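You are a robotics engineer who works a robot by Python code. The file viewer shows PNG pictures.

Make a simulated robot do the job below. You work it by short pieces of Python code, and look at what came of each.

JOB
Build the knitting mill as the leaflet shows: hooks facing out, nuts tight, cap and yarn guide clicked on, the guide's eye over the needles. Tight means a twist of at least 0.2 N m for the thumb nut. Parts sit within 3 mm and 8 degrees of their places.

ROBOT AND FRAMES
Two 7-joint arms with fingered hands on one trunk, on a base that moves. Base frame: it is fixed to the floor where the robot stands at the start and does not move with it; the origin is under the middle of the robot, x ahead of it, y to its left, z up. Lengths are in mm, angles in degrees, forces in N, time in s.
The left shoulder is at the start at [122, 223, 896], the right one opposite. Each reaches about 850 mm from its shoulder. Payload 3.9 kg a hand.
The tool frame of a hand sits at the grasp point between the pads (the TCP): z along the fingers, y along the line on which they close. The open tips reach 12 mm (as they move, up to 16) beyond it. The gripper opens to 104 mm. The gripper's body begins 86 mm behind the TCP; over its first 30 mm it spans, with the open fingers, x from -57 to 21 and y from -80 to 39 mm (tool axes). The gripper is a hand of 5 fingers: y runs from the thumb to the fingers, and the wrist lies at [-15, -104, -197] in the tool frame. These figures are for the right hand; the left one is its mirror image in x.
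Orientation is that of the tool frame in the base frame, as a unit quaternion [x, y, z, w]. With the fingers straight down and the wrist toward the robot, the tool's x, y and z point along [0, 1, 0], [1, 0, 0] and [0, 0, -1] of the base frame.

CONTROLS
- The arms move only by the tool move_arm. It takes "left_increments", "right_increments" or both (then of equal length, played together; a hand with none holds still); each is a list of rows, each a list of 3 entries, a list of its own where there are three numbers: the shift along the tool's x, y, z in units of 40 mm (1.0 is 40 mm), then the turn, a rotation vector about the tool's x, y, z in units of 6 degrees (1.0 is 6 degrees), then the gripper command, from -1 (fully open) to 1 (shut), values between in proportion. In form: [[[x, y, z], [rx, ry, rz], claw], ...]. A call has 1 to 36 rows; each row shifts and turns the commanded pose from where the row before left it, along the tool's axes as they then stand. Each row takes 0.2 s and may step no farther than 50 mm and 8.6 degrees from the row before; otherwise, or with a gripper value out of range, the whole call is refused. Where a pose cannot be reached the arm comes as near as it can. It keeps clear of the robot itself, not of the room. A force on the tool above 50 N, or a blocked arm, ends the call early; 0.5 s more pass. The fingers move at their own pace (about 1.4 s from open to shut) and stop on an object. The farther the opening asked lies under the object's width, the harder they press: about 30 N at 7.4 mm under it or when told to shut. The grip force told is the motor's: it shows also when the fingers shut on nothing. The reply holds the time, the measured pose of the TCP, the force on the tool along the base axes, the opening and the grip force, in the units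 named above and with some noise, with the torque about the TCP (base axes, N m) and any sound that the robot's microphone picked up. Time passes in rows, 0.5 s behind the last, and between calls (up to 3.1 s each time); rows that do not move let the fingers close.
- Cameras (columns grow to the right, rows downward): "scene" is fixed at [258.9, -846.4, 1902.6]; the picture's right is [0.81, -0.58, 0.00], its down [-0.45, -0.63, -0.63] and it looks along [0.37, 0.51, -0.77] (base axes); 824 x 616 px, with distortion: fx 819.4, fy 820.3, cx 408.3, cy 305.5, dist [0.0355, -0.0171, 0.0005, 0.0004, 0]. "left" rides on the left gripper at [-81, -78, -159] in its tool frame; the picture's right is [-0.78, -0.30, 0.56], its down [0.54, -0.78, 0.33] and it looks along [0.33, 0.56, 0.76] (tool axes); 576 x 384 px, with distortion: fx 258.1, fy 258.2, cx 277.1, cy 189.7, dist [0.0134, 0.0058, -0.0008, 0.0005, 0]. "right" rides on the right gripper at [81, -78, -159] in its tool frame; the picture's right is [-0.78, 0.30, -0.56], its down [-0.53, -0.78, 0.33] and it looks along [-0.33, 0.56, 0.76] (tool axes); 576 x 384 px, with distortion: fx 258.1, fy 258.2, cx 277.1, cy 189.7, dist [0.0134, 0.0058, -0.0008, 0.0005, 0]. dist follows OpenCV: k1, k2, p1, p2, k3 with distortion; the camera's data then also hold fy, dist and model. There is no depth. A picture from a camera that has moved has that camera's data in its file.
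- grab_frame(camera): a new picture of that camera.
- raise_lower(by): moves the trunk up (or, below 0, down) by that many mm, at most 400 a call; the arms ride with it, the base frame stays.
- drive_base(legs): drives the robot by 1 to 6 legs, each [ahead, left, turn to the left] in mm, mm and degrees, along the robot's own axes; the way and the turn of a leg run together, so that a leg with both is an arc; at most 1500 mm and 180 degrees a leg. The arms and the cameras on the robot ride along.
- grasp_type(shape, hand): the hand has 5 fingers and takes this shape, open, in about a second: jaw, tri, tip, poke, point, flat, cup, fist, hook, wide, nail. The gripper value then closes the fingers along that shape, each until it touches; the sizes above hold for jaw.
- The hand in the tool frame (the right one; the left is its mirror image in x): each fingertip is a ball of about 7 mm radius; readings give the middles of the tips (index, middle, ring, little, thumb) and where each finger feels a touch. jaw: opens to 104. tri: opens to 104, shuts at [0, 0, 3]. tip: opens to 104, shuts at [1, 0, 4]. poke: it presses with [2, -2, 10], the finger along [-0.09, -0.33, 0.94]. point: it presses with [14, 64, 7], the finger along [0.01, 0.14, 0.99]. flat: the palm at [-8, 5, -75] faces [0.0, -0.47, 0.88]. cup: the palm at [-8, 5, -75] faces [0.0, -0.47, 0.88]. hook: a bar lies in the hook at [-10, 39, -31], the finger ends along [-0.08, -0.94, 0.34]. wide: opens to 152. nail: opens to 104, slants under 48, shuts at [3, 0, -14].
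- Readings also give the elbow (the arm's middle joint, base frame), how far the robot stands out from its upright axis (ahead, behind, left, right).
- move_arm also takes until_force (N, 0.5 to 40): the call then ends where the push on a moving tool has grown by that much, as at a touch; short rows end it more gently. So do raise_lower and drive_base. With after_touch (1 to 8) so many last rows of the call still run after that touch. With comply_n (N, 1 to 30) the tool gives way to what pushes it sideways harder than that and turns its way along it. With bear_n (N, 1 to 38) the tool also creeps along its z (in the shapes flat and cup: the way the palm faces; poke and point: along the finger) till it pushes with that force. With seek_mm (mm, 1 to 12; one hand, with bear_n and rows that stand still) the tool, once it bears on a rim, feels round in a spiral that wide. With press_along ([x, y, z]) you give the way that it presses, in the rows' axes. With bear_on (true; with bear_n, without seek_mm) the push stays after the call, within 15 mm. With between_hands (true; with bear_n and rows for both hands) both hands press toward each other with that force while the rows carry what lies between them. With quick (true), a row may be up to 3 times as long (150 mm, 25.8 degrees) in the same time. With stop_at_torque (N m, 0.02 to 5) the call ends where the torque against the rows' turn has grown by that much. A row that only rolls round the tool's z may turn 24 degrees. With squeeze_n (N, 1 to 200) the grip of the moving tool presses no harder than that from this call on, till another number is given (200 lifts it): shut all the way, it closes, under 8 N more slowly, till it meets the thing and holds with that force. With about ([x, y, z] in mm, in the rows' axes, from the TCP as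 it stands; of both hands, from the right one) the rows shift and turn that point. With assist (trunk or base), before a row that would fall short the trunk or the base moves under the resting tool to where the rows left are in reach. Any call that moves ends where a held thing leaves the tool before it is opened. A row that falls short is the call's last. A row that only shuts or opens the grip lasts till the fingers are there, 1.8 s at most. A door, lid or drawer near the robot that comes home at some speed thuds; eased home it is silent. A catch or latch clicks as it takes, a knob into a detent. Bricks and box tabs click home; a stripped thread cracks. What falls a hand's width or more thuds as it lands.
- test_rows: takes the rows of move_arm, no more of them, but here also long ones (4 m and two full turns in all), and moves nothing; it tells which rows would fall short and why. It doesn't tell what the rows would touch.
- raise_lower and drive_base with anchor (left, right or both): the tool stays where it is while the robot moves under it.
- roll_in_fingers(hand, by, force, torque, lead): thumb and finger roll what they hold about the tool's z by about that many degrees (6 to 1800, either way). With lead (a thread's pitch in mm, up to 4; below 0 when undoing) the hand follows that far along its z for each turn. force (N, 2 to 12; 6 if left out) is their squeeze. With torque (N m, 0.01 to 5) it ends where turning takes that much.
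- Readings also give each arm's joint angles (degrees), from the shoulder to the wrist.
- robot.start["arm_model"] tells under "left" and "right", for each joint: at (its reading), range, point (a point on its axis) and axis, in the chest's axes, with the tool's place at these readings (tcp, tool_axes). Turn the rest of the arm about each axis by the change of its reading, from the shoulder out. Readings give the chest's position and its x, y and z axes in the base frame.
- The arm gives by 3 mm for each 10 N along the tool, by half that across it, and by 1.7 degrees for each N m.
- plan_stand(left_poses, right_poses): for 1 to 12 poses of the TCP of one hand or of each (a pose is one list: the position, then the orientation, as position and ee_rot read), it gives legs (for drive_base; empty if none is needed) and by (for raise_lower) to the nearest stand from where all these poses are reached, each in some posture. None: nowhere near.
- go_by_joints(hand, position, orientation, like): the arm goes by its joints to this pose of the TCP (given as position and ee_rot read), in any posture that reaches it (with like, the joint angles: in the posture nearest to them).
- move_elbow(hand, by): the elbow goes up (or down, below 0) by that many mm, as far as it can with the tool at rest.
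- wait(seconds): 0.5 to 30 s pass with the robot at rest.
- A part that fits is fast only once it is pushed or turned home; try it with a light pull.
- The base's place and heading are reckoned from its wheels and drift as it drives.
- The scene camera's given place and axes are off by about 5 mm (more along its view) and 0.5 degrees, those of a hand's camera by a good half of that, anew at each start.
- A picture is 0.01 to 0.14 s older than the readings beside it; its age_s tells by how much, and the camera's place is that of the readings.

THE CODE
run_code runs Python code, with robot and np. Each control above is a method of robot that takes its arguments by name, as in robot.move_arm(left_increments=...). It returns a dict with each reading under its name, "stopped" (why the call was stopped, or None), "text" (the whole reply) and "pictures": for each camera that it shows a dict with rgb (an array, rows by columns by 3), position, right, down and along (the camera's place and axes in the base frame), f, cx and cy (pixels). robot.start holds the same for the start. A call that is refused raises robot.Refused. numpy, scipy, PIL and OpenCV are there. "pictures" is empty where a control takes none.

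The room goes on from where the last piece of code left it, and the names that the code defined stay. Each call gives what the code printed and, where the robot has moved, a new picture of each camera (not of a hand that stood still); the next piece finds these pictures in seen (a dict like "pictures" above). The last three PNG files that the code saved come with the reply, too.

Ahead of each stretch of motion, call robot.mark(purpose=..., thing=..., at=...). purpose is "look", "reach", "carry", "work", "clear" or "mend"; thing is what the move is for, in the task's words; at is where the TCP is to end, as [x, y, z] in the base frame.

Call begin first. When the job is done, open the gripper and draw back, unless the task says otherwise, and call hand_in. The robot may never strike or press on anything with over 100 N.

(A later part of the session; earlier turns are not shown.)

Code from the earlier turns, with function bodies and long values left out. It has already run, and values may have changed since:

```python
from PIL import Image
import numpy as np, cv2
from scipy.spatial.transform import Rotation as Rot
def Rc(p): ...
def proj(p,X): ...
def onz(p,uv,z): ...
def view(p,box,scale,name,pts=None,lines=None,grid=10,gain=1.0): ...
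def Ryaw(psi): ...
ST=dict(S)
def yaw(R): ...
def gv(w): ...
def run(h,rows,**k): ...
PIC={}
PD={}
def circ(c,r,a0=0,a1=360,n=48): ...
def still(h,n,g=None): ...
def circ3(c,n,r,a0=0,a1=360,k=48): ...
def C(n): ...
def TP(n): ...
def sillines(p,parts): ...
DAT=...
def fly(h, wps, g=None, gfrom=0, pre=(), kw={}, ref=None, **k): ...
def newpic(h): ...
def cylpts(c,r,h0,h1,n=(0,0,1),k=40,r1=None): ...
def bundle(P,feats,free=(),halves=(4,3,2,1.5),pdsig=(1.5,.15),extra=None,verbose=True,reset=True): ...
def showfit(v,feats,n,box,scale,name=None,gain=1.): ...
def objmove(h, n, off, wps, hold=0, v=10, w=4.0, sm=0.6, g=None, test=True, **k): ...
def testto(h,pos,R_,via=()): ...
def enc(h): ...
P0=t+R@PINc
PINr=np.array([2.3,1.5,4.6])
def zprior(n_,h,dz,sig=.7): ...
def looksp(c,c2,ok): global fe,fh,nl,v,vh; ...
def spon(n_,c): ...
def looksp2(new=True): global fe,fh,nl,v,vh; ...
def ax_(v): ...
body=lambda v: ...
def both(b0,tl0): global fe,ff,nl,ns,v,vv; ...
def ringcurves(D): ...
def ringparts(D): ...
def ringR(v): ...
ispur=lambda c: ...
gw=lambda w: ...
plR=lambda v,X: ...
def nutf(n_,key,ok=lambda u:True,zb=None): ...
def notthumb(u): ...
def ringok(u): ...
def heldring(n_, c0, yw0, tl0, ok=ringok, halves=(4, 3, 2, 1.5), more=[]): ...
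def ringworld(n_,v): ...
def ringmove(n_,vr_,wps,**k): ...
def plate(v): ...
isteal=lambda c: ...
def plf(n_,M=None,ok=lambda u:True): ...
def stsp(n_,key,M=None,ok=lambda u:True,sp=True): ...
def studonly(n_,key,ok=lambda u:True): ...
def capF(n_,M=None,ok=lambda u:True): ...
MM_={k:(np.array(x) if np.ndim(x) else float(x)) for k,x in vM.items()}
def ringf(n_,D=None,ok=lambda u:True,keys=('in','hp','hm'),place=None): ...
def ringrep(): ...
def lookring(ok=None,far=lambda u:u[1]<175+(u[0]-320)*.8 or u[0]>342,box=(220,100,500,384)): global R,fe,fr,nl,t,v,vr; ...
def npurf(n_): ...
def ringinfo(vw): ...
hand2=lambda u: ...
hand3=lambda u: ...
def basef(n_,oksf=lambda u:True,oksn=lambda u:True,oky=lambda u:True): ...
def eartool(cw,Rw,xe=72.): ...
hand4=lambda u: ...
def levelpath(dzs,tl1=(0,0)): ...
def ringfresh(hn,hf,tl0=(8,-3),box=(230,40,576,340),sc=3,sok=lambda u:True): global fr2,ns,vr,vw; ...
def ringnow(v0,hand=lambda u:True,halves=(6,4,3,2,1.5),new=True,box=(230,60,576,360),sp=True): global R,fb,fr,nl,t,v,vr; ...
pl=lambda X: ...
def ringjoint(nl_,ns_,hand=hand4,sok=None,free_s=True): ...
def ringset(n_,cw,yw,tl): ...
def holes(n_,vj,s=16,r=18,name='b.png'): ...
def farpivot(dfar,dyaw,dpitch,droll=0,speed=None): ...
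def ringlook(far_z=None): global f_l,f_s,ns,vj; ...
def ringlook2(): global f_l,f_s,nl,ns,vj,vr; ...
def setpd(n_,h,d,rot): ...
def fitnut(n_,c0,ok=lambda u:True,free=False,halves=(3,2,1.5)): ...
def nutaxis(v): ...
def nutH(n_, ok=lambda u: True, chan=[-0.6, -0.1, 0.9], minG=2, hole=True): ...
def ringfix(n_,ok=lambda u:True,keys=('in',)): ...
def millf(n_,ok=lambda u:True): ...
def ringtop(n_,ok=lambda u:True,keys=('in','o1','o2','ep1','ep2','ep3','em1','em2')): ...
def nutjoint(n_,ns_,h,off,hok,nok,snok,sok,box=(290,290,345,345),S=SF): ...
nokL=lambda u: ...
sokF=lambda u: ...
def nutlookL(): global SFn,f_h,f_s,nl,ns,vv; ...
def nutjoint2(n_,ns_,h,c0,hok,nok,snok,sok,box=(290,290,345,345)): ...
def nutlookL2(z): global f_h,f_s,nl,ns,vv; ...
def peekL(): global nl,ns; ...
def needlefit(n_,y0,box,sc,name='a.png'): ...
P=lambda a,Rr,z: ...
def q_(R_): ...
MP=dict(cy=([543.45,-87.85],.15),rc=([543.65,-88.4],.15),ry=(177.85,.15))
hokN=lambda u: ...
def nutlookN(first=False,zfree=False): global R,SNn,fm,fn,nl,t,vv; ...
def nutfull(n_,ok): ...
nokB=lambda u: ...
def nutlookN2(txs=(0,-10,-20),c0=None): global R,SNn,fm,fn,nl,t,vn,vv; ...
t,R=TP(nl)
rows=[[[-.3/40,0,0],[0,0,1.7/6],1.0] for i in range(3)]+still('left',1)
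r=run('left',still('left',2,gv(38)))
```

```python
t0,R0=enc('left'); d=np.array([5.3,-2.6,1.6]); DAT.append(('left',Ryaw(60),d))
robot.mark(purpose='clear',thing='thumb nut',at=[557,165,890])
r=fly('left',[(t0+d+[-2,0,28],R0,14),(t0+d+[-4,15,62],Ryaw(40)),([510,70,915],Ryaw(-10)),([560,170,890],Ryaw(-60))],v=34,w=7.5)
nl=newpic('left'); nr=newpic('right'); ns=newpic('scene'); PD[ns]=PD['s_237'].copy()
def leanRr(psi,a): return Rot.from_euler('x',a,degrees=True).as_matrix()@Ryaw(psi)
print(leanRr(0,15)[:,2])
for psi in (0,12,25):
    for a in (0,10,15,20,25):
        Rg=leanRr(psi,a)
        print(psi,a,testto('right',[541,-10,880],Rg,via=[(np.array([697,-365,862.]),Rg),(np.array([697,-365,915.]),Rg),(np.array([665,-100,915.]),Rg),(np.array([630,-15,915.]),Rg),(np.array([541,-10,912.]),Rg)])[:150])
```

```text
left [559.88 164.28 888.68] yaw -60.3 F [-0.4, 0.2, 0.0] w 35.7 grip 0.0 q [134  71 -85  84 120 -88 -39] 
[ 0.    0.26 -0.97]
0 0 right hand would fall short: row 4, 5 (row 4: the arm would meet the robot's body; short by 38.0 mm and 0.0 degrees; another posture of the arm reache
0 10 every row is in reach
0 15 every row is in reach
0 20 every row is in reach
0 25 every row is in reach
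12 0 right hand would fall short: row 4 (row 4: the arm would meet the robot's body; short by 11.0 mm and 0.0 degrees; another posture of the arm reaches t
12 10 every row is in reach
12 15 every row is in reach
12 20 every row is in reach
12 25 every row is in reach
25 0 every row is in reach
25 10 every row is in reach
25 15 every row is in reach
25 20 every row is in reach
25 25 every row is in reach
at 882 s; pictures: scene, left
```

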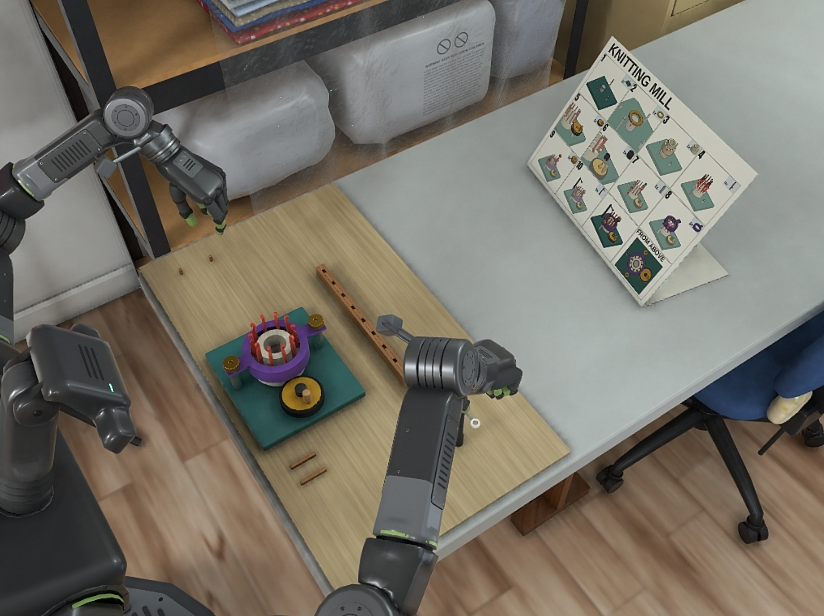

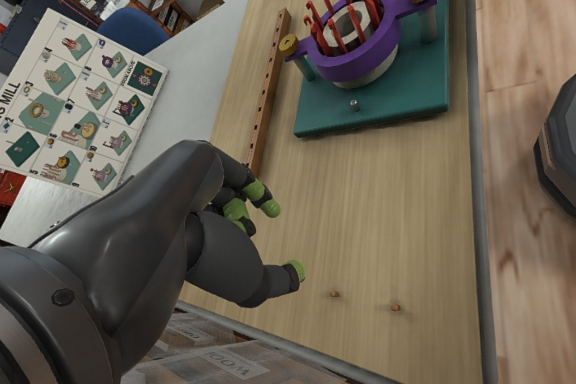

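```python
print(list(PIC)[-26:])
ks=[k for k in PIC if k.startswith('l_') and 247<int(k[2:])<255]; print(ks)
view(PIC[ks[0]],(185,0,300,125),8,'a.png',gain=1.6)
view(PIC[nr],(165,210,270,290),10,'b.png',gain=1.5)
ims=[]
for k in ('l_224','l_236','l_245','l_247',nl,'l_211'):
    p=C(k); u=proj(p,[545,-14,787])[0].astype(int); ims.append(view(p,(u[0]-18,u[1]-18,u[0]+18,u[1]+18),11,None,gain=1.4))
im=Image.new('RGB',(396*3,396*2))
for i,a in enumerate(ims): im.paste(a,((i%3)*396,(i//3)*396))
im.save('c.png')
```

```text
['l_247', 'l_248', 'r_249', 's_250', 'l_251', 's_252', 'l_253', 'l_254', 'l_255', 's_256', 'l_257', 'l_258', 's_259', 'l_260', 'l_261', 'l_262', 'l_263', 'l_264', 's_265', 'l_266', 's_267', 'l_268', 's_269', 'l_270', 'r_271', 's_272']
['l_248', 'l_251', 'l_253', 'l_254']
at 882 s; pictures: a.png, b.png, c.png
```

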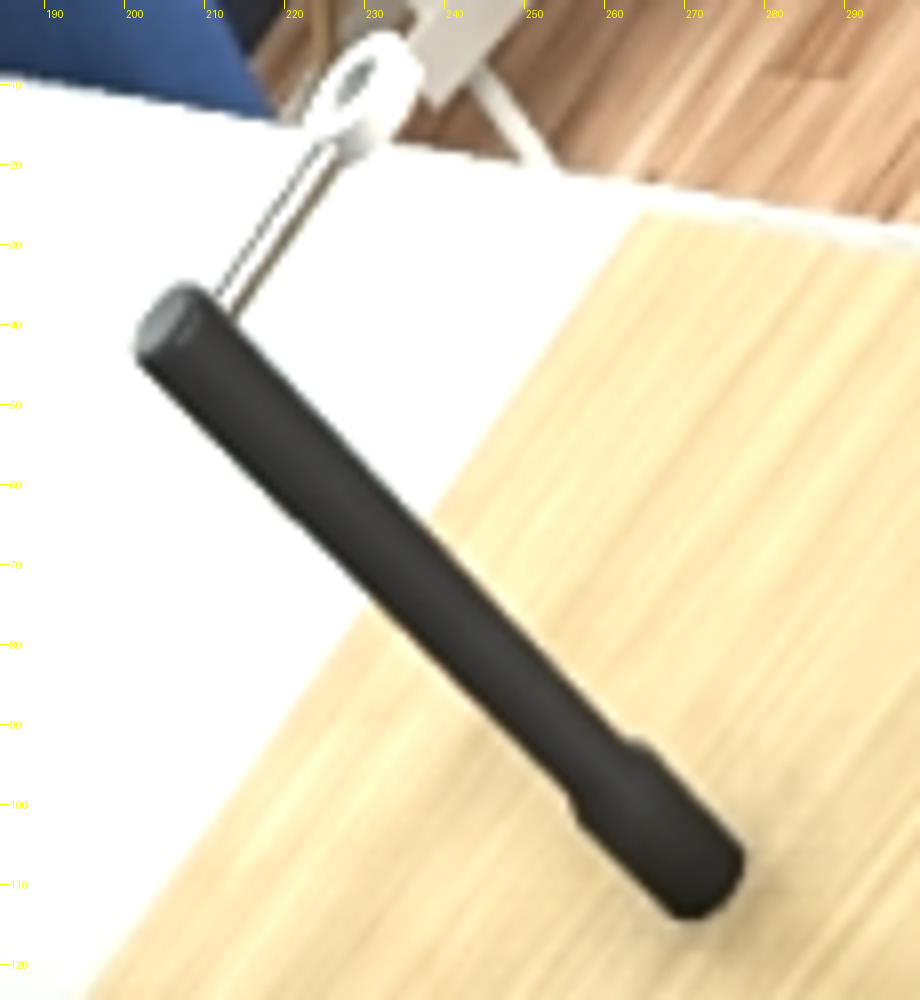

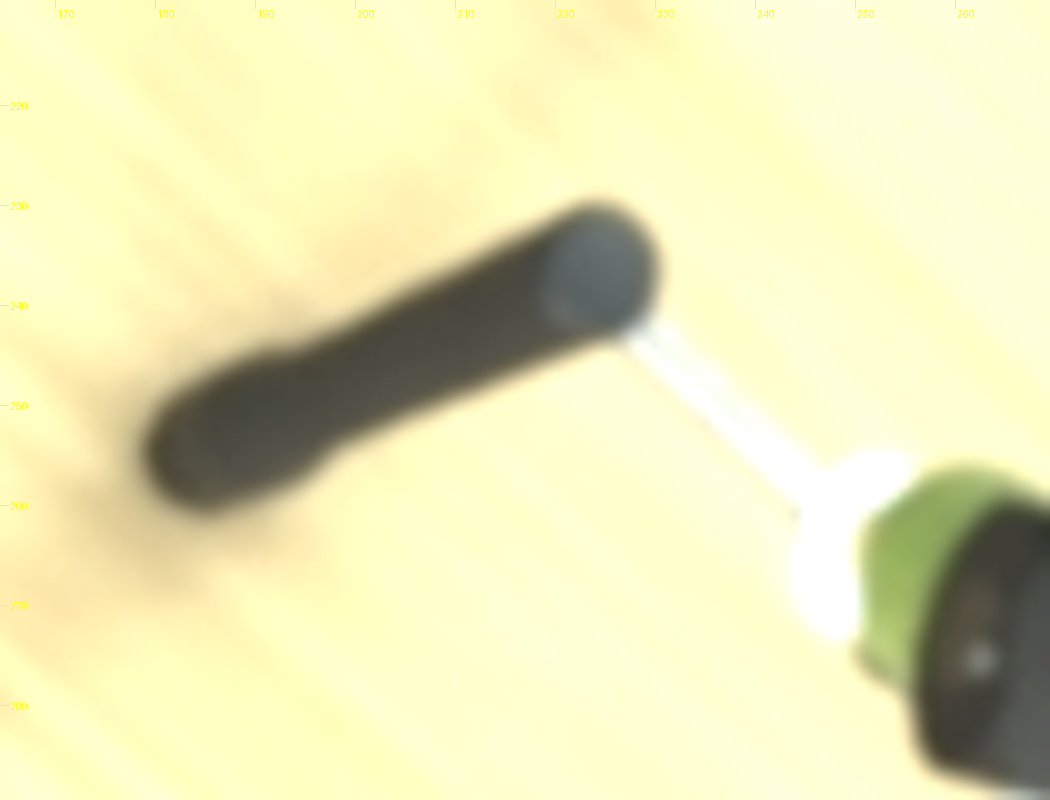

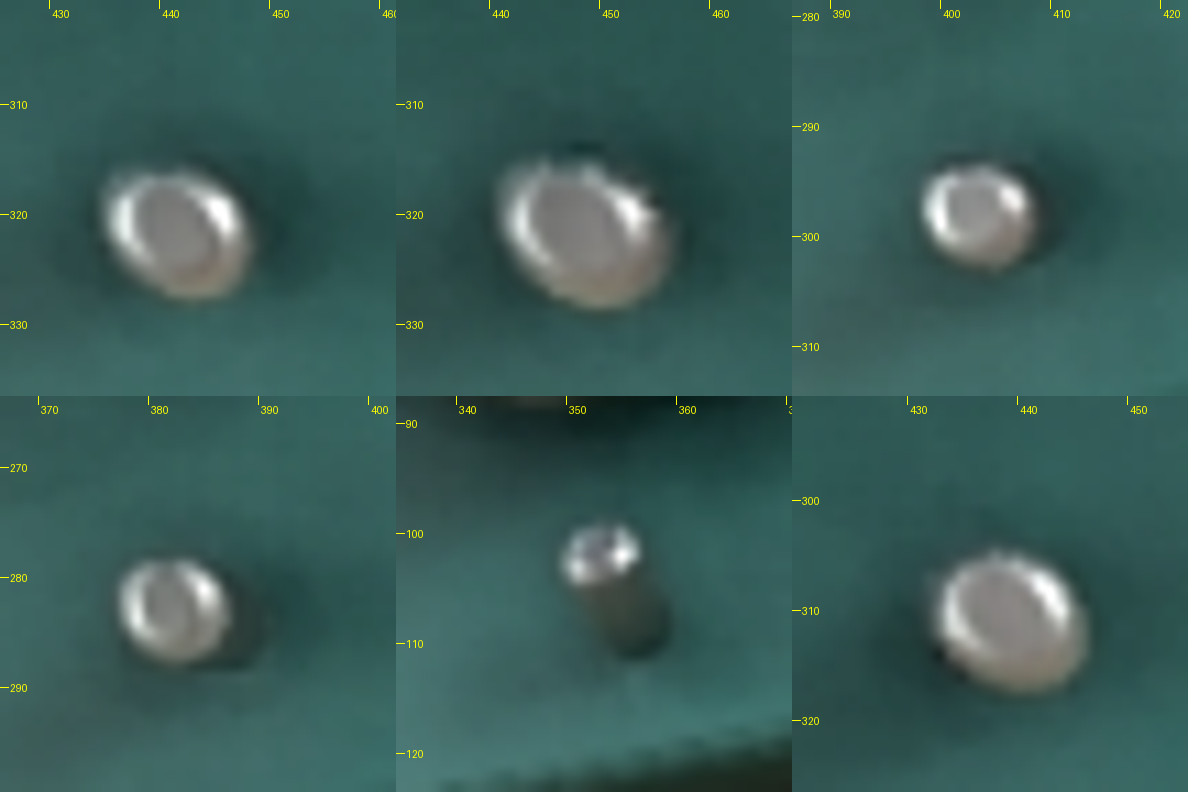

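```python
setpd(nl,'left',np.array([3.5,0,2.]),[.5,-.4,0])
fm=plf(nl,MM_,npurf(nl))+ringfix(nl,lambda u:u[1]>3)
v=bundle(MP,fm,free=[nl],halves=(8,6,4,3,2,1.5),pdsig=(4,.5),reset=False); print(TP(nl)[0]-enc('left')[0])
pk=('l_224','l_236','l_245','l_247','l_211','l_217')
def pegf(n_,ok=lambda u:True): return [dict(n=n_,kind='s',t='peg',f=lambda v:[np.r_[cylpts(np.r_[v['pg'],0],v['pr'],778.5,v['pz']-1.4,k=24),circ3(np.r_[v['pg'],v['pz']],[0,0,1],v['pr']-1.4,k=25)[:-1]]],chan=[1,-.6,-.2],minG=2,step=1.,ok=ok)]
tops={'l_224':(441.6,321.3),'l_236':(447.6,320.6),'l_245':(403.2,297.5),'l_247':(381.7,282.7),nl:(353.0,101.6),'l_211':(438.8,310.2)}
fe=[dict(n=k,kind='p',f=lambda v:np.r_[v['pg'],v['pz']],uv=np.array(u),sig=.4) for k,u in tops.items()]
vp=bundle(dict(pg=([545,-14],3),pz=(795.,5)),fe,halves=(2,))
ims=[]
for k in tops:
    p=C(k); u=proj(p,[545,-14,787])[0].astype(int); ims.append(view(p,(u[0]-18,u[1]-18,u[0]+18,u[1]+18),11,None,gain=1.4,lines=sillines(p,pegf(k)[0]['f']({**vp,'pr':4.}))+[circ(np.r_[vp['pg'],vp['pz']],2.6)]))
    print(k,onz(p,np.array([tops[k]]),vp['pz']))
im=Image.new('RGB',(396*3,396*2))
for i,a in enumerate(ims): im.paste(a,((i%3)*396,(i//3)*396))
im.save('c.png')
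# the guide
def gaxes(v):
    a=np.r_[np.tan(np.radians(v['gt'])),1.]; a/=np.linalg.norm(a); e=np.array([np.cos(np.radians(v['gy'])),np.sin(np.radians(v['gy'])),0]); e-=a*(e@a); return a,e/np.linalg.norm(e)
def gparts(v,D):
    a,e=gaxes(v); b=v['gb']; return [cylpts(b,D['rs'],0,D['hs'],a,k=24),cylpts(b,D['rp'],D['hs']-1,D['H'],a,k=24)]
def geye(v,D): a,e=gaxes(v); return v['gb']+a*(D['H']-D['ez'])+e*D['de']
def guidef(n_,D=None,ok=lambda u:True,minG=4): return [dict(n=n_,kind='s',t='guide',f=lambda v:gparts(v,D or v),chan=[-.4,-.4,-.2],minG=minG,step=1.5,ok=ok)]
PD[nr]=np.array([5,-2.5,1.5,.65,.4,.9]); print('R',TP(nr)[0]-enc('right')[0])
for k in ('l_248','l_251','l_254',nr,'s_237'):
    print(k,proj(C(k),[[701.3,-368.6,761],[701.3,-368.6,870.5],[700.1,-403.5,869]]).round(1).tolist())
view(C('s_237'),(440,390,495,455),14,'a.png',gain=1.3)
```

```text
cy [543.45 -87.85] +- [0.15 0.15]
   rc [543.62 -88.4 ] +- [0.14 0.15]
   ry 177.84 +- 0.14
   pd l_270 [-2.84 -0.76  1.86  0.6  -0.46  0.69]
   feats [('l_270', 'plate', 11, 0.07), ('l_270', 'sil', 90, 0.11), ('l_270', 'in', 47, 0.13)]
[ 1.98 -0.59  0.57]
   pg [546.11 -13.81] +- [0.15 0.12]
   pz 794.38 +- 0.67
   feats [('l_224', 'p', 2, 0.1), ('l_236', 'p', 2, 0.71), ('l_245', 'p', 2, 0.15), ('l_247', 'p', 2, 0.29), ('l_270', 'p', 2, 0.3), ('l_211', 'p', 2, 0.67)]
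l_224 [546.16 -13.7  794.38]
l_236 [546.43 -14.17 794.38]
l_245 [545.94 -13.88 794.38]
l_247 [546.5  -13.85 794.38]
l_270 [545.4  -13.55 794.38]
l_211 [545.68 -13.46 794.38]
R [ 3.62 -4.69  1.63]
l_248 [[272.5, 108.7], [205.9, 39.7], [228.9, 9.1]]
l_251 [[251.7, 87.7], [167.2, 3.2], [192.3, -32.6]]
l_254 [[261.8, 95.8], [185.8, 19.4], [209.7, -14.3]]
r_271 [[185.3, 252.5], [223.0, 235.2], [251.5, 263.1]]
s_237 [[456.8, 442.3], [460.0, 405.0], [474.2, 422.7]]
at 882 s; pictures: c.png, a.png
```

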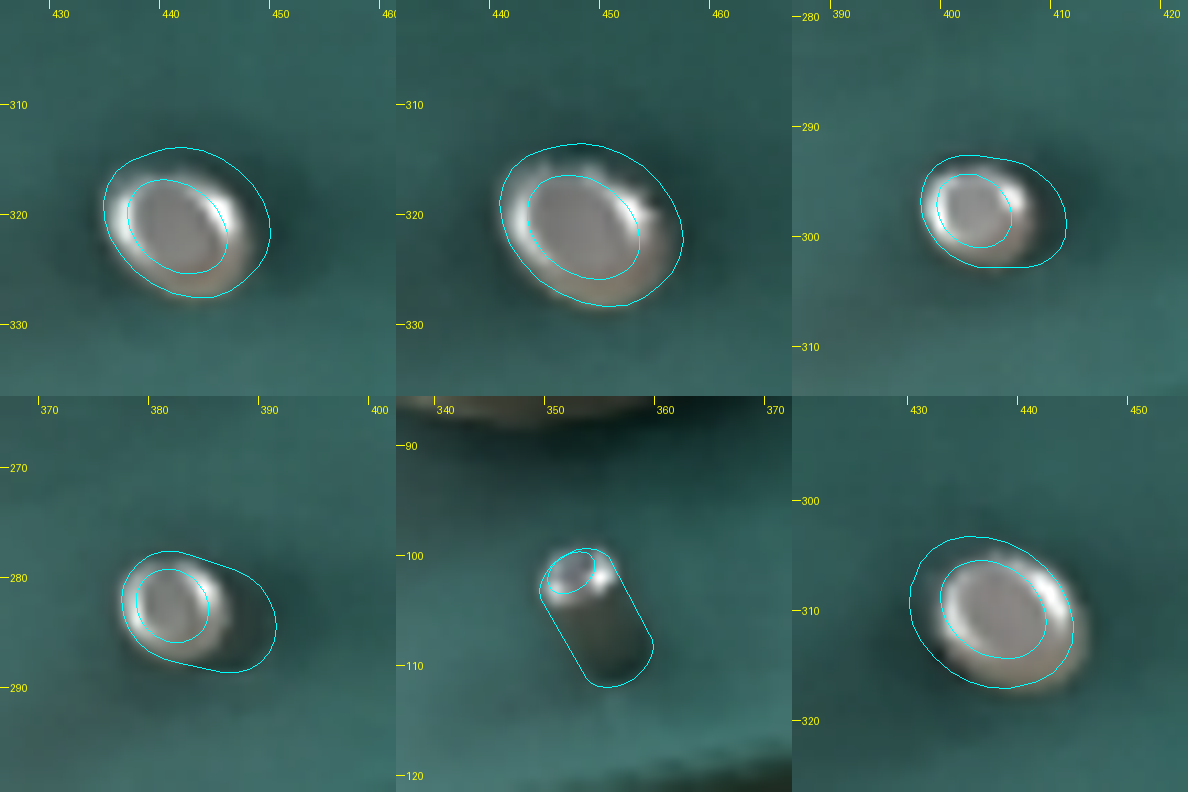

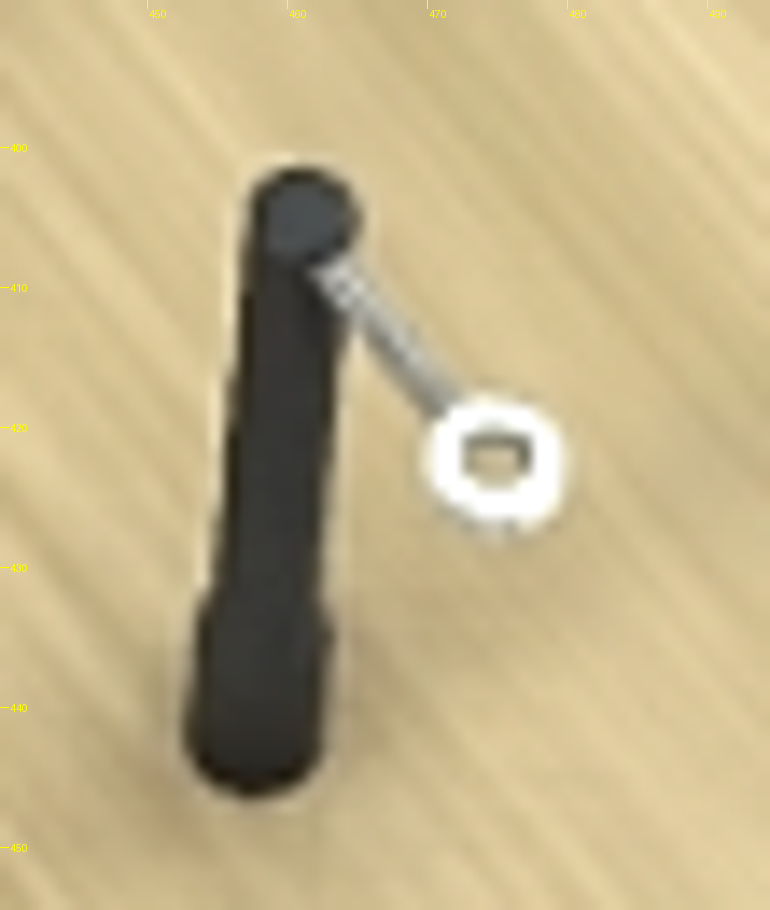

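```python
PG=vp['pg'].copy(); PZ=794.4
ks=['l_248','l_254',nr,'s_237']; keepPD={k:PD[k].copy() for k in ks}
fe=[]
for k in ks: fe+=guidef(k)
fe+=[dict(n='l_248',kind='p',f=lambda v:geye(v,v),uv=np.array([229.7,10.8]),sig=.8),dict(n='s_237',kind='p',f=lambda v:geye(v,v),uv=np.array([474.9,422.6]),sig=.4),dict(n=nr,kind='p',f=lambda v:geye(v,v),uv=np.array([252.3,264.3]),sig=1.5)]
def ex(v,Q): return np.concatenate([(Q[k]['position']-P0[k])/1.2 for k in ks])
P0={k:C(k)['position'].copy() for k in ks}
vg=bundle(dict(gb=([701.5,-369,761.3],[3,3,.7]),gt=([0,0],1.),gy=(-92.,5),rs=(7.5,1),hs=(20.,4),rp=(5.7,1),H=(109.,3),ez=(2.,2),de=(35.,3)),fe,free=ks,halves=(4,3,2,1.5),pdsig=(8,1.),reset=False,extra=ex)
ims=[showfit(vg,fe,'l_248',(185,0,300,125),5,None,gain=1.3),showfit(vg,fe,nr,(165,210,270,290),6,None,gain=1.),showfit(vg,fe,'s_237',(440,390,495,455),8,None)]
im=Image.new('RGB',(1220,1050)); im.paste(ims[0],(0,0)); im.paste(ims[1],(580,0)); im.paste(ims[2],(580,490)); im.save('a.png')
print(geye(vg,vg),TP(nr)[0]-enc('right')[0],TP(nr)[1][:,2],yaw(TP(nr)[1]))
```

```text
gb [ 701.03 -370.26  761.27] +- [2.59 2.24 0.69]
   gt [ 5.65 -0.17] +- [0.93 0.45]
   gy -94.65 +- 1.78
   rs 5.9 +- 0.46
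   hs 20.82 +- 3.13
   rp 6.01 +- 0.11
   H 107.87 +- 2.16
   ez 0.77 +- 1.32
   de 32.54 +- 0.57
   pd l_248 [-3.78 -1.83  0.51  0.22 -0.08  0.97]
   pd l_254 [-3.82 -1.13  0.49  1.27  0.22 -1.06]
   pd r_271 [ 5.13 -2.66  1.43 -1.34 -0.44 -0.52]
   pd s_237 [ 9.32 -5.59  5.22  0.15  0.31  1.26]
   feats [('l_248', 'guide', 10, 0.09), ('l_254', 'guide', 28, 0.36), ('r_271', 'guide', 3, 0.14), ('s_237', 'guide', 10, 0.15), ('l_248', 'p', 2, 0.47), ('s_237', 'p', 2, 0.13), ('r_271', 'p', 2, 0.83)]
[ 708.95 -403.01  868.02] [ 9.73 -1.64  4.16] [ 0.02  0.01 -1.  ] 12.233992072347954
at 882 s; pictures: a.png
```

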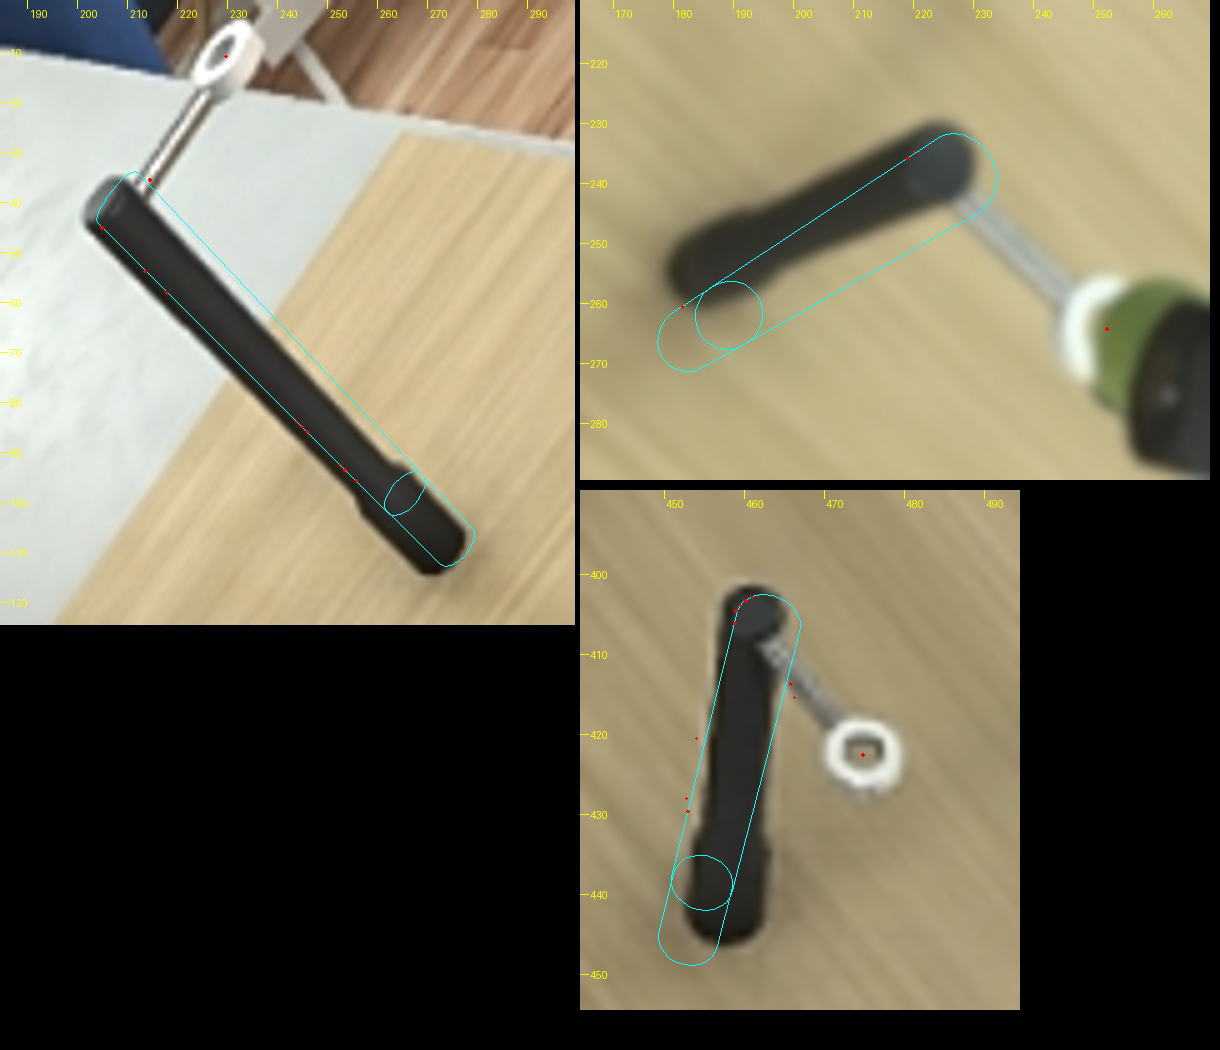

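```python
for k in ks: PD[k]=keepPD[k].copy()
def guidef(n_,D=None,ok=lambda u:True,minG=4): return [dict(n=n_,kind='s',t='guide',f=lambda v:gparts(v,D or v),chan=[.4,.4,.2],minG=minG,step=1.5,ok=ok)]
fe=[]
for k in ks: fe+=guidef(k)
fe+=[dict(n='l_248',kind='p',f=lambda v:geye(v,v),uv=np.array([229.7,10.8]),sig=.8),dict(n='s_237',kind='p',f=lambda v:geye(v,v),uv=np.array([474.9,422.6]),sig=.4),dict(n=nr,kind='p',f=lambda v:geye(v,v),uv=np.array([252.3,264.3]),sig=1.5)]
def ex(v,Q): return np.concatenate([np.r_[(Q[k]['position']-P0[k][0])/(1.2 if k[0]!='s' else .5),np.degrees(Rot.from_matrix(Rc(Q[k])@P0[k][1].T).as_rotvec())/(.3 if k[0]!='s' else .04)] for k in ks])
P0={k:(C(k)['position'].copy(),Rc(C(k))) for k in ks}
vg=bundle(dict(gb=([701.5,-369,761.3],[3,3,.7]),gt=([0,0],1.),gy=(-92.,5),rs=(7.5,1),hs=(20.,4),rp=(5.7,1),H=(109.,3),ez=(2.,2),de=(35.,3)),fe,free=ks,halves=(4,3,2,1.5),pdsig=(18,3.),reset=False,extra=ex)
ims=[showfit(vg,fe,'l_248',(185,0,300,125),5,None,gain=1.3),showfit(vg,fe,nr,(165,210,270,290),6,None,gain=1.),showfit(vg,fe,'s_237',(440,390,495,455),8,None)]
im=Image.new('RGB',(1220,1050)); im.paste(ims[0],(0,0)); im.paste(ims[1],(580,0)); im.paste(ims[2],(580,490)); im.save('a.png')
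print(geye(vg,vg),TP(nr)[0]-enc('right')[0],TP(nr)[1][:,2],yaw(TP(nr)[1]))
```

```text
gb [ 701.23 -368.89  761.04] +- [0.91 0.82 0.66]
   gt [ 0.08 -0.05] +- [0.16 0.12]
   gy -92.02 +- 1.02
   rs 7.62 +- 0.06
   hs 24.46 +- 0.33
   rp 5.69 +- 0.03
   H 110.62 +- 0.41
   ez 3.0 +- 0.64
   de 34.67 +- 0.46
   pd l_248 [-3.71 -2.54  0.49  0.39 -0.28 -0.07]
   pd l_254 [-4.46 -2.7   2.07  0.31 -0.32 -0.04]
   pd r_271 [ 5.1  -3.12 -0.13  0.42  0.38  0.8 ]
   pd s_237 [ 9.34 -5.67  5.28  0.27  0.43 -0.06]
   feats [('l_248', 'guide', 152, 0.05), ('l_254', 'guide', 169, 0.05), ('r_271', 'guide', 78, 0.12), ('s_237', 'guide', 71, 0.12), ('l_248', 'p', 2, 0.35), ('s_237', 'p', 2, 0.11), ('r_271', 'p', 2, 0.45)]
[ 700.17 -403.62  868.63] [ 3.66 -3.49  3.27] [-0.02 -0.01 -1.  ] 12.530520516199987
at 882 s; pictures: a.png
```

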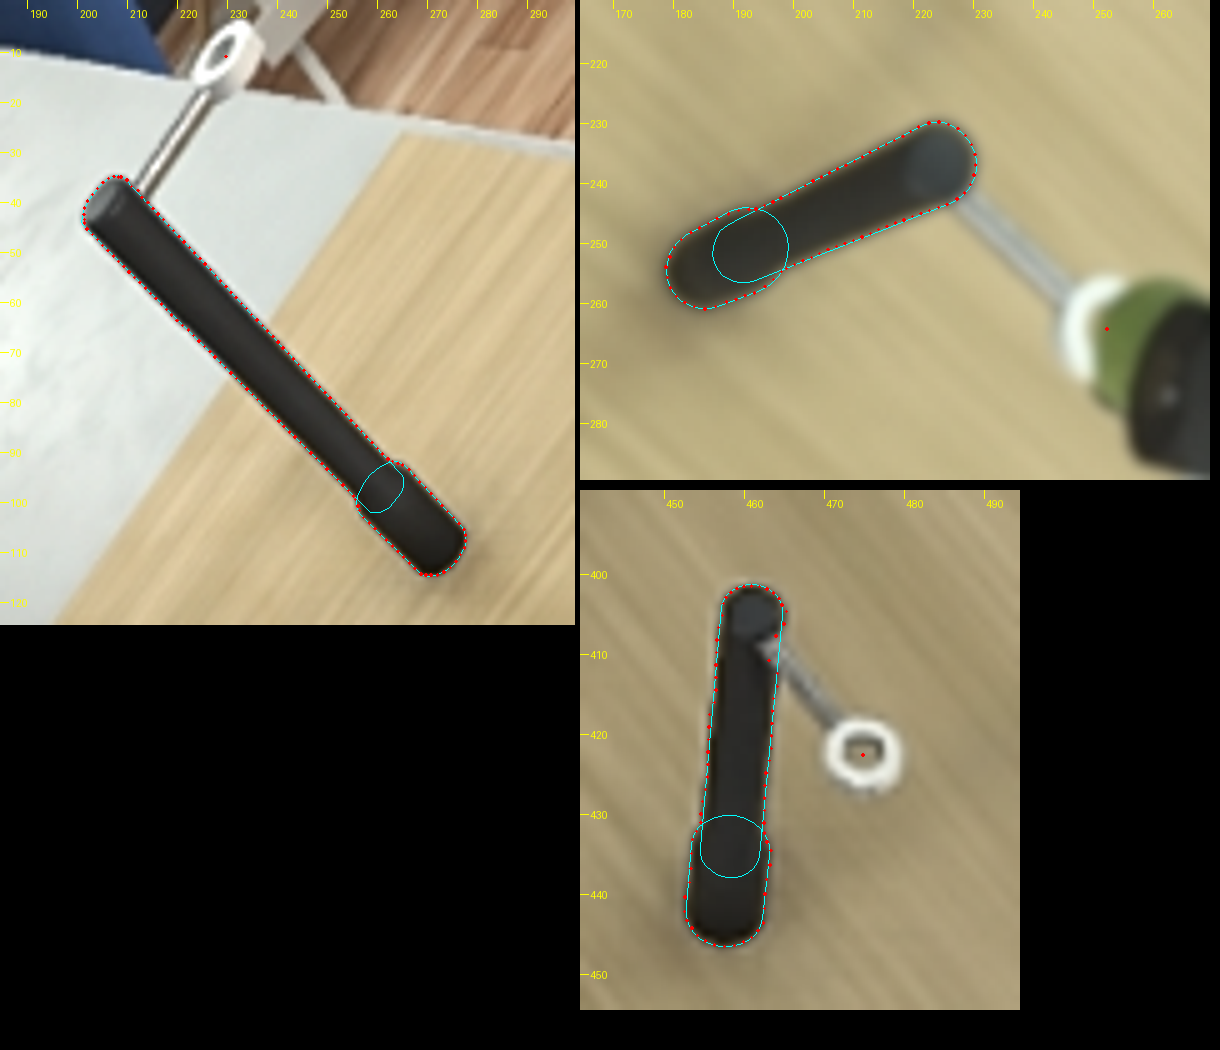

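```python
GD={k:float(vg[k]) for k in('rs','hs','rp','H','ez','de')}; gb0=vg['gb'].copy()
RGd=leanRr(-1,13); zp=gb0[2]+GD['H']-10
robot.mark(purpose='reach',thing='yarn guide',at=[697,-368,866])
r=objmove('right',nr,PINr,[(np.r_[gb0[:2]+[0,-2],zp+34],RGd),(np.r_[gb0[:2],zp+23],RGd,7)],v=14,w=5,g=gv(28))
def guidelookR(first=False):
    global nr,vg2,fg,t,R
    n0=nr; nr=newpic('right'); PD[nr]=PD[n0].copy()
    fg=guidef(nr,GD,ok=lambda u:True)
    e0=enc('right')[0]
    vg2=bundle(dict(gb=(gb0,[.02,.02,.02]),gt=([0,0],.02),gy=(-92.,.02)),fg,free=[nr],halves=(6,4,3,2,1.5),pdsig=(6,.6),reset=False,extra=zprior(nr,'right',2.5,.7))
    t,R=TP(nr); print(t,t-e0,'pinch',t+R@PINr-np.r_[gb0[:2],zp],R[:,2]-RGd[:,2])
    showfit(vg2,fg,nr,(190,170,340,300),7,'a.png',gain=1.1)
guidelookR()
```

```text
right [ 694.5  -375.82  882.95] yaw -1.8 F [0.5, 1.0, -0.2] w 26.8 grip 0.0 q [ 135   40  -92   84  -94   68 -127] 
   gb [ 701.23 -368.89  761.04] +- [0.02 0.02 0.02]
   gt [-0. -0.] +- [0.02 0.02]
   gy -92.0 +- 0.02
   pd r_273 [ 2.01 -5.79 -1.37  0.75 -0.01  0.33]
   feats [('r_273', 'guide', 64, 0.12)]
[ 699.55 -371.32  886.76] [ 3.28 -2.11  3.39] pinch [-0.11  0.81 21.13] [0. 0. 0.]
at 884 s; pictures: scene, right, a.png
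```

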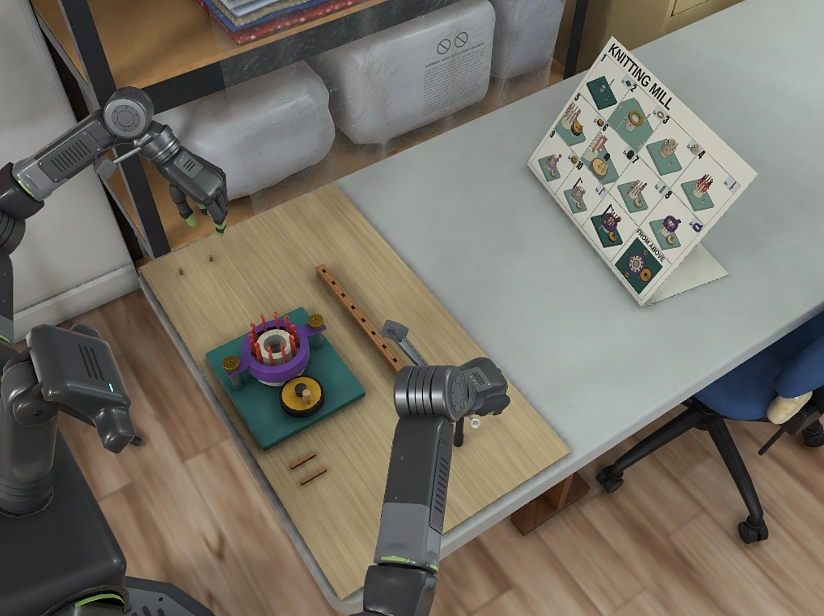

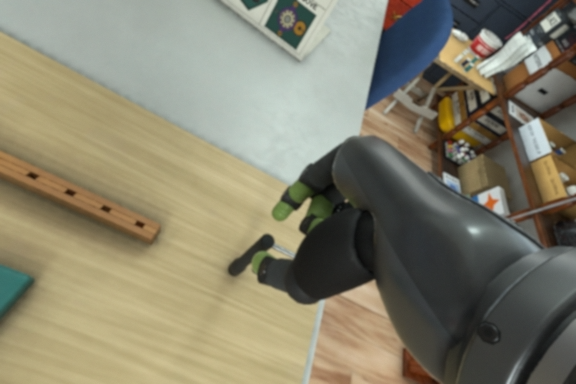

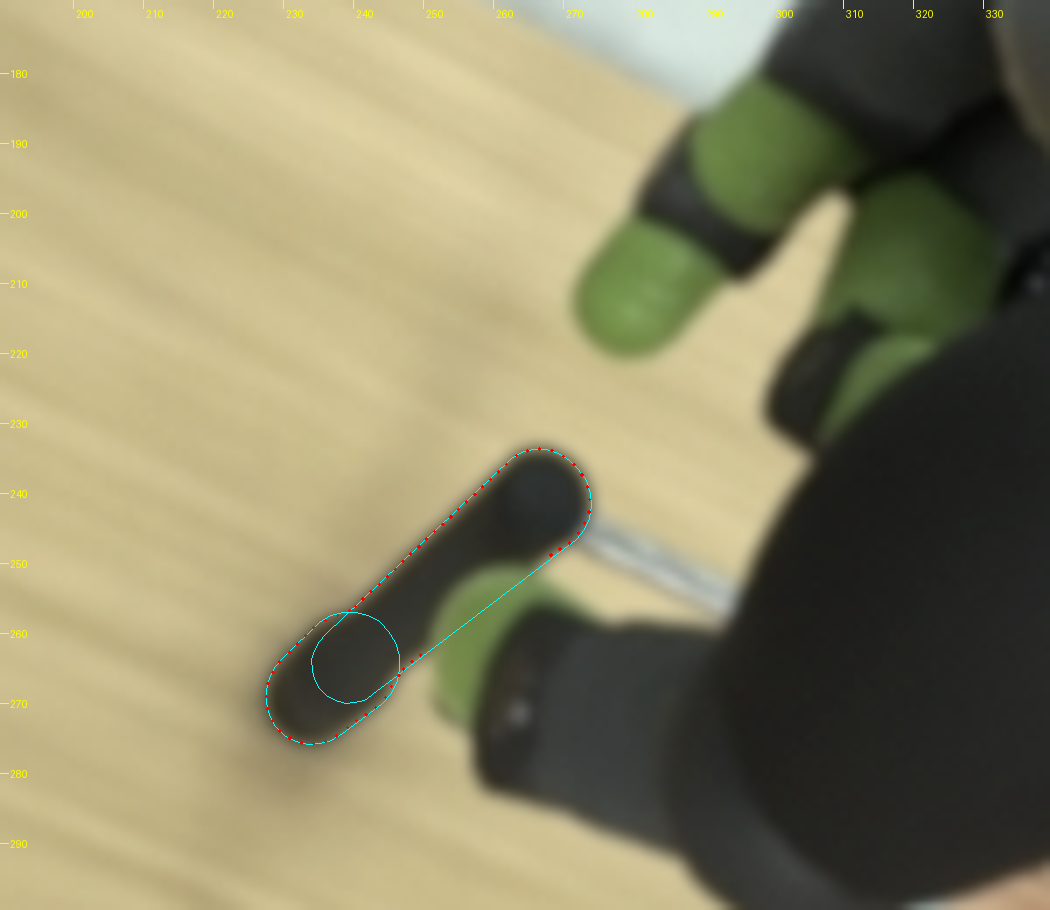

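```python
r=objmove('right',nr,PINr,[(np.r_[gb0[:2],zp],RGd)],v=6,g=gv(24),until_force=4)
guidelookR(); print(ST['right_fingertips'])
ns=newpic('scene'); PD[ns]=PD['s_237'].copy(); view(C(ns),(430,370,520,455),10,'b.png',gain=1.4)
```

```text
right [ 696.02 -377.57  864.69] yaw -1.8 F [0.4, 0.0, -0.4] w 24.4 grip 0.0 q [ 133   40  -93   86  -96   67 -126] 
   gb [ 701.23 -368.89  761.04] +- [0.02 0.02 0.02]
   gt [-0. -0.] +- [0.02 0.02]
   gy -92.0 +- 0.02
   pd r_274 [ 1.55 -4.33 -1.67  0.61 -0.06  0.36]
   feats [('r_274', 'guide', 72, 0.1)]
[ 700.12 -373.21  868.11] [ 2.11 -1.79  3.42] pinch [ 0.46 -1.08  2.49] [ 0.01 -0.   -0.  ]
[[-0.4, 18.7, 4.1], [-8.4, -4.0, -47.3], [-25.1, -6.7, -55.2], [-36.7, -7.7, -61.7], [0.3, -19.9, 3.1]]
at 886 s; pictures: scene, right, a.png, b.png
```

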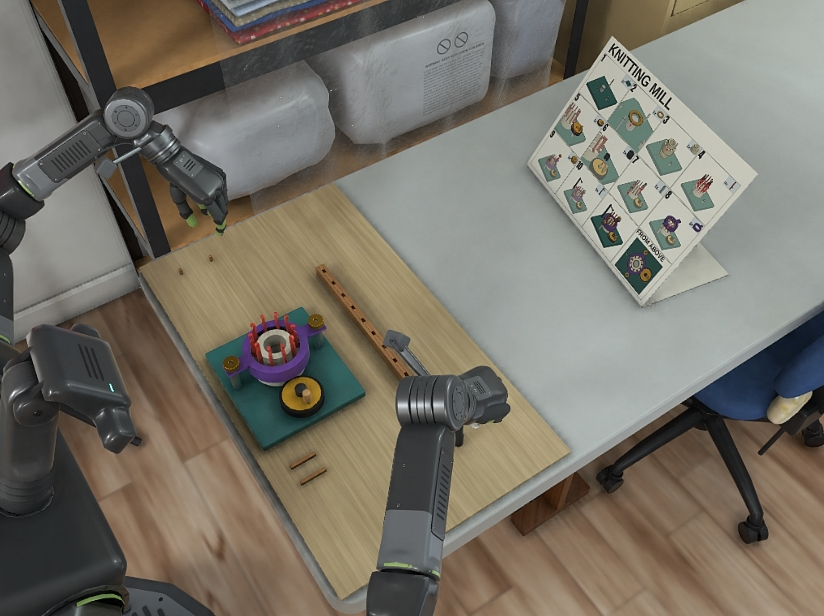

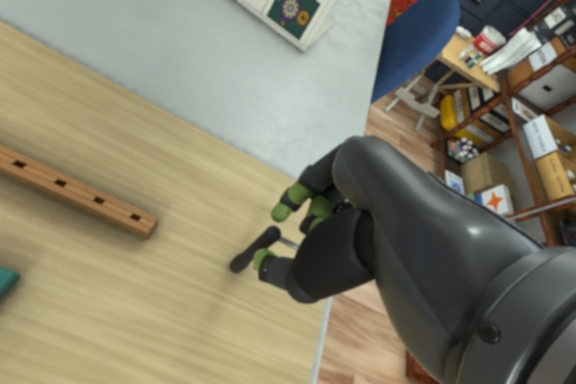

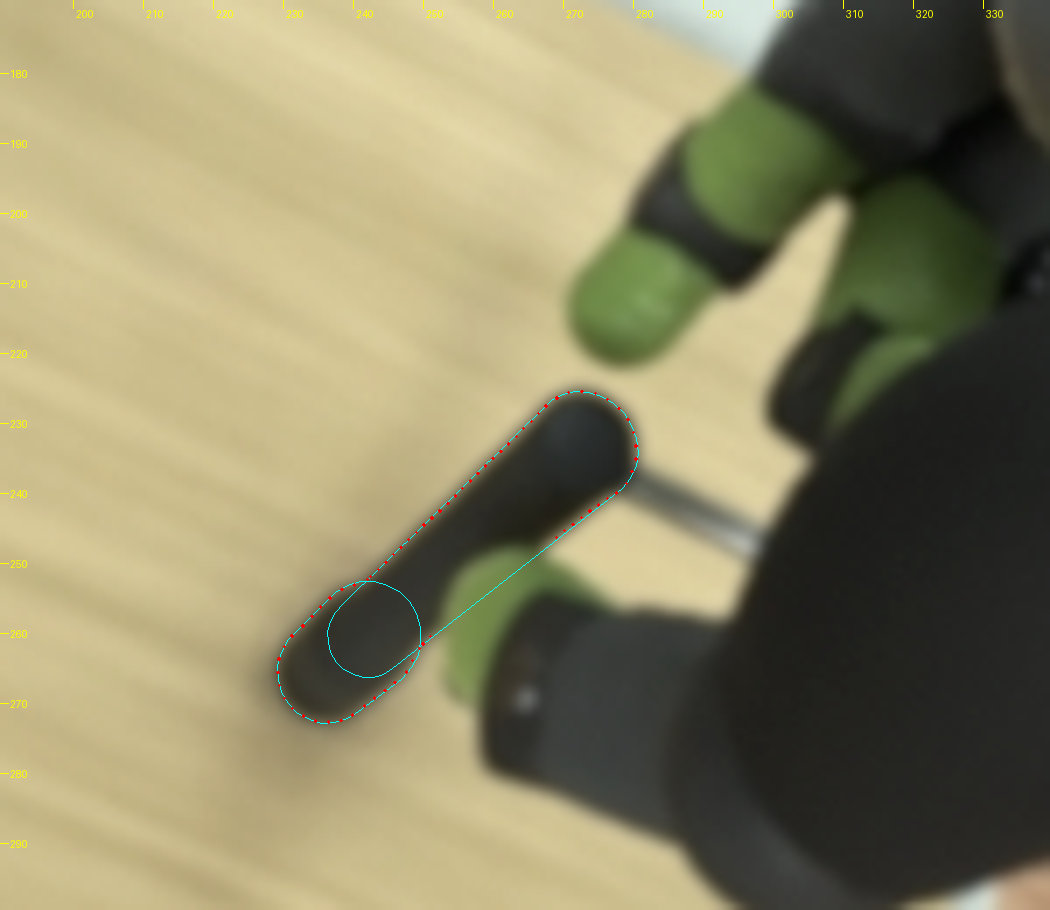

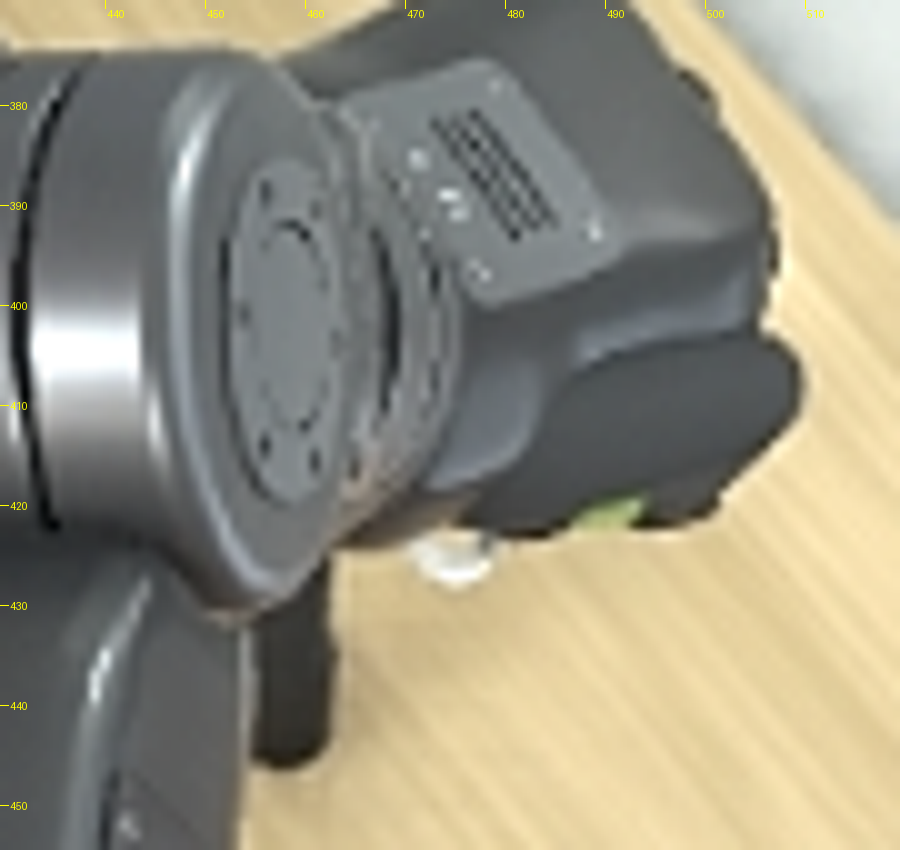

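```python
r=objmove('right',nr,PINr,[(np.r_[gb0[:2]+[.2,0],zp],RGd)],v=2,g=gv(19),until_force=4)
guidelookR(); print(ST['right_fingertips'])
```

```text
right [ 694.44 -375.98  862.25] yaw -1.9 F [-0.6, 1.0, -0.3] w 18.3 grip 0.0 q [ 132   40  -93   86  -96   67 -126] 
   gb [ 701.23 -368.89  761.04] +- [0.02 0.02 0.02]
   gt [-0. -0.] +- [0.02 0.02]
   gy -92.0 +- 0.02
   pd r_276 [ 3.45 -4.21 -0.73  0.53 -0.02  0.27]
   feats [('r_276', 'guide', 63, 0.09)]
[ 699.68 -373.28  865.54] [ 2.53 -2.89  3.26] pinch [-0.   -1.13 -0.08] [-0.  0.  0.]
[[0.3, 15.7, 4.9], [-8.5, -3.6, -47.4], [-25.1, -6.7, -55.2], [-36.7, -7.7, -61.7], [0.0, -16.8, 2.2]]
at 887 s; pictures: scene, right, a.png
```

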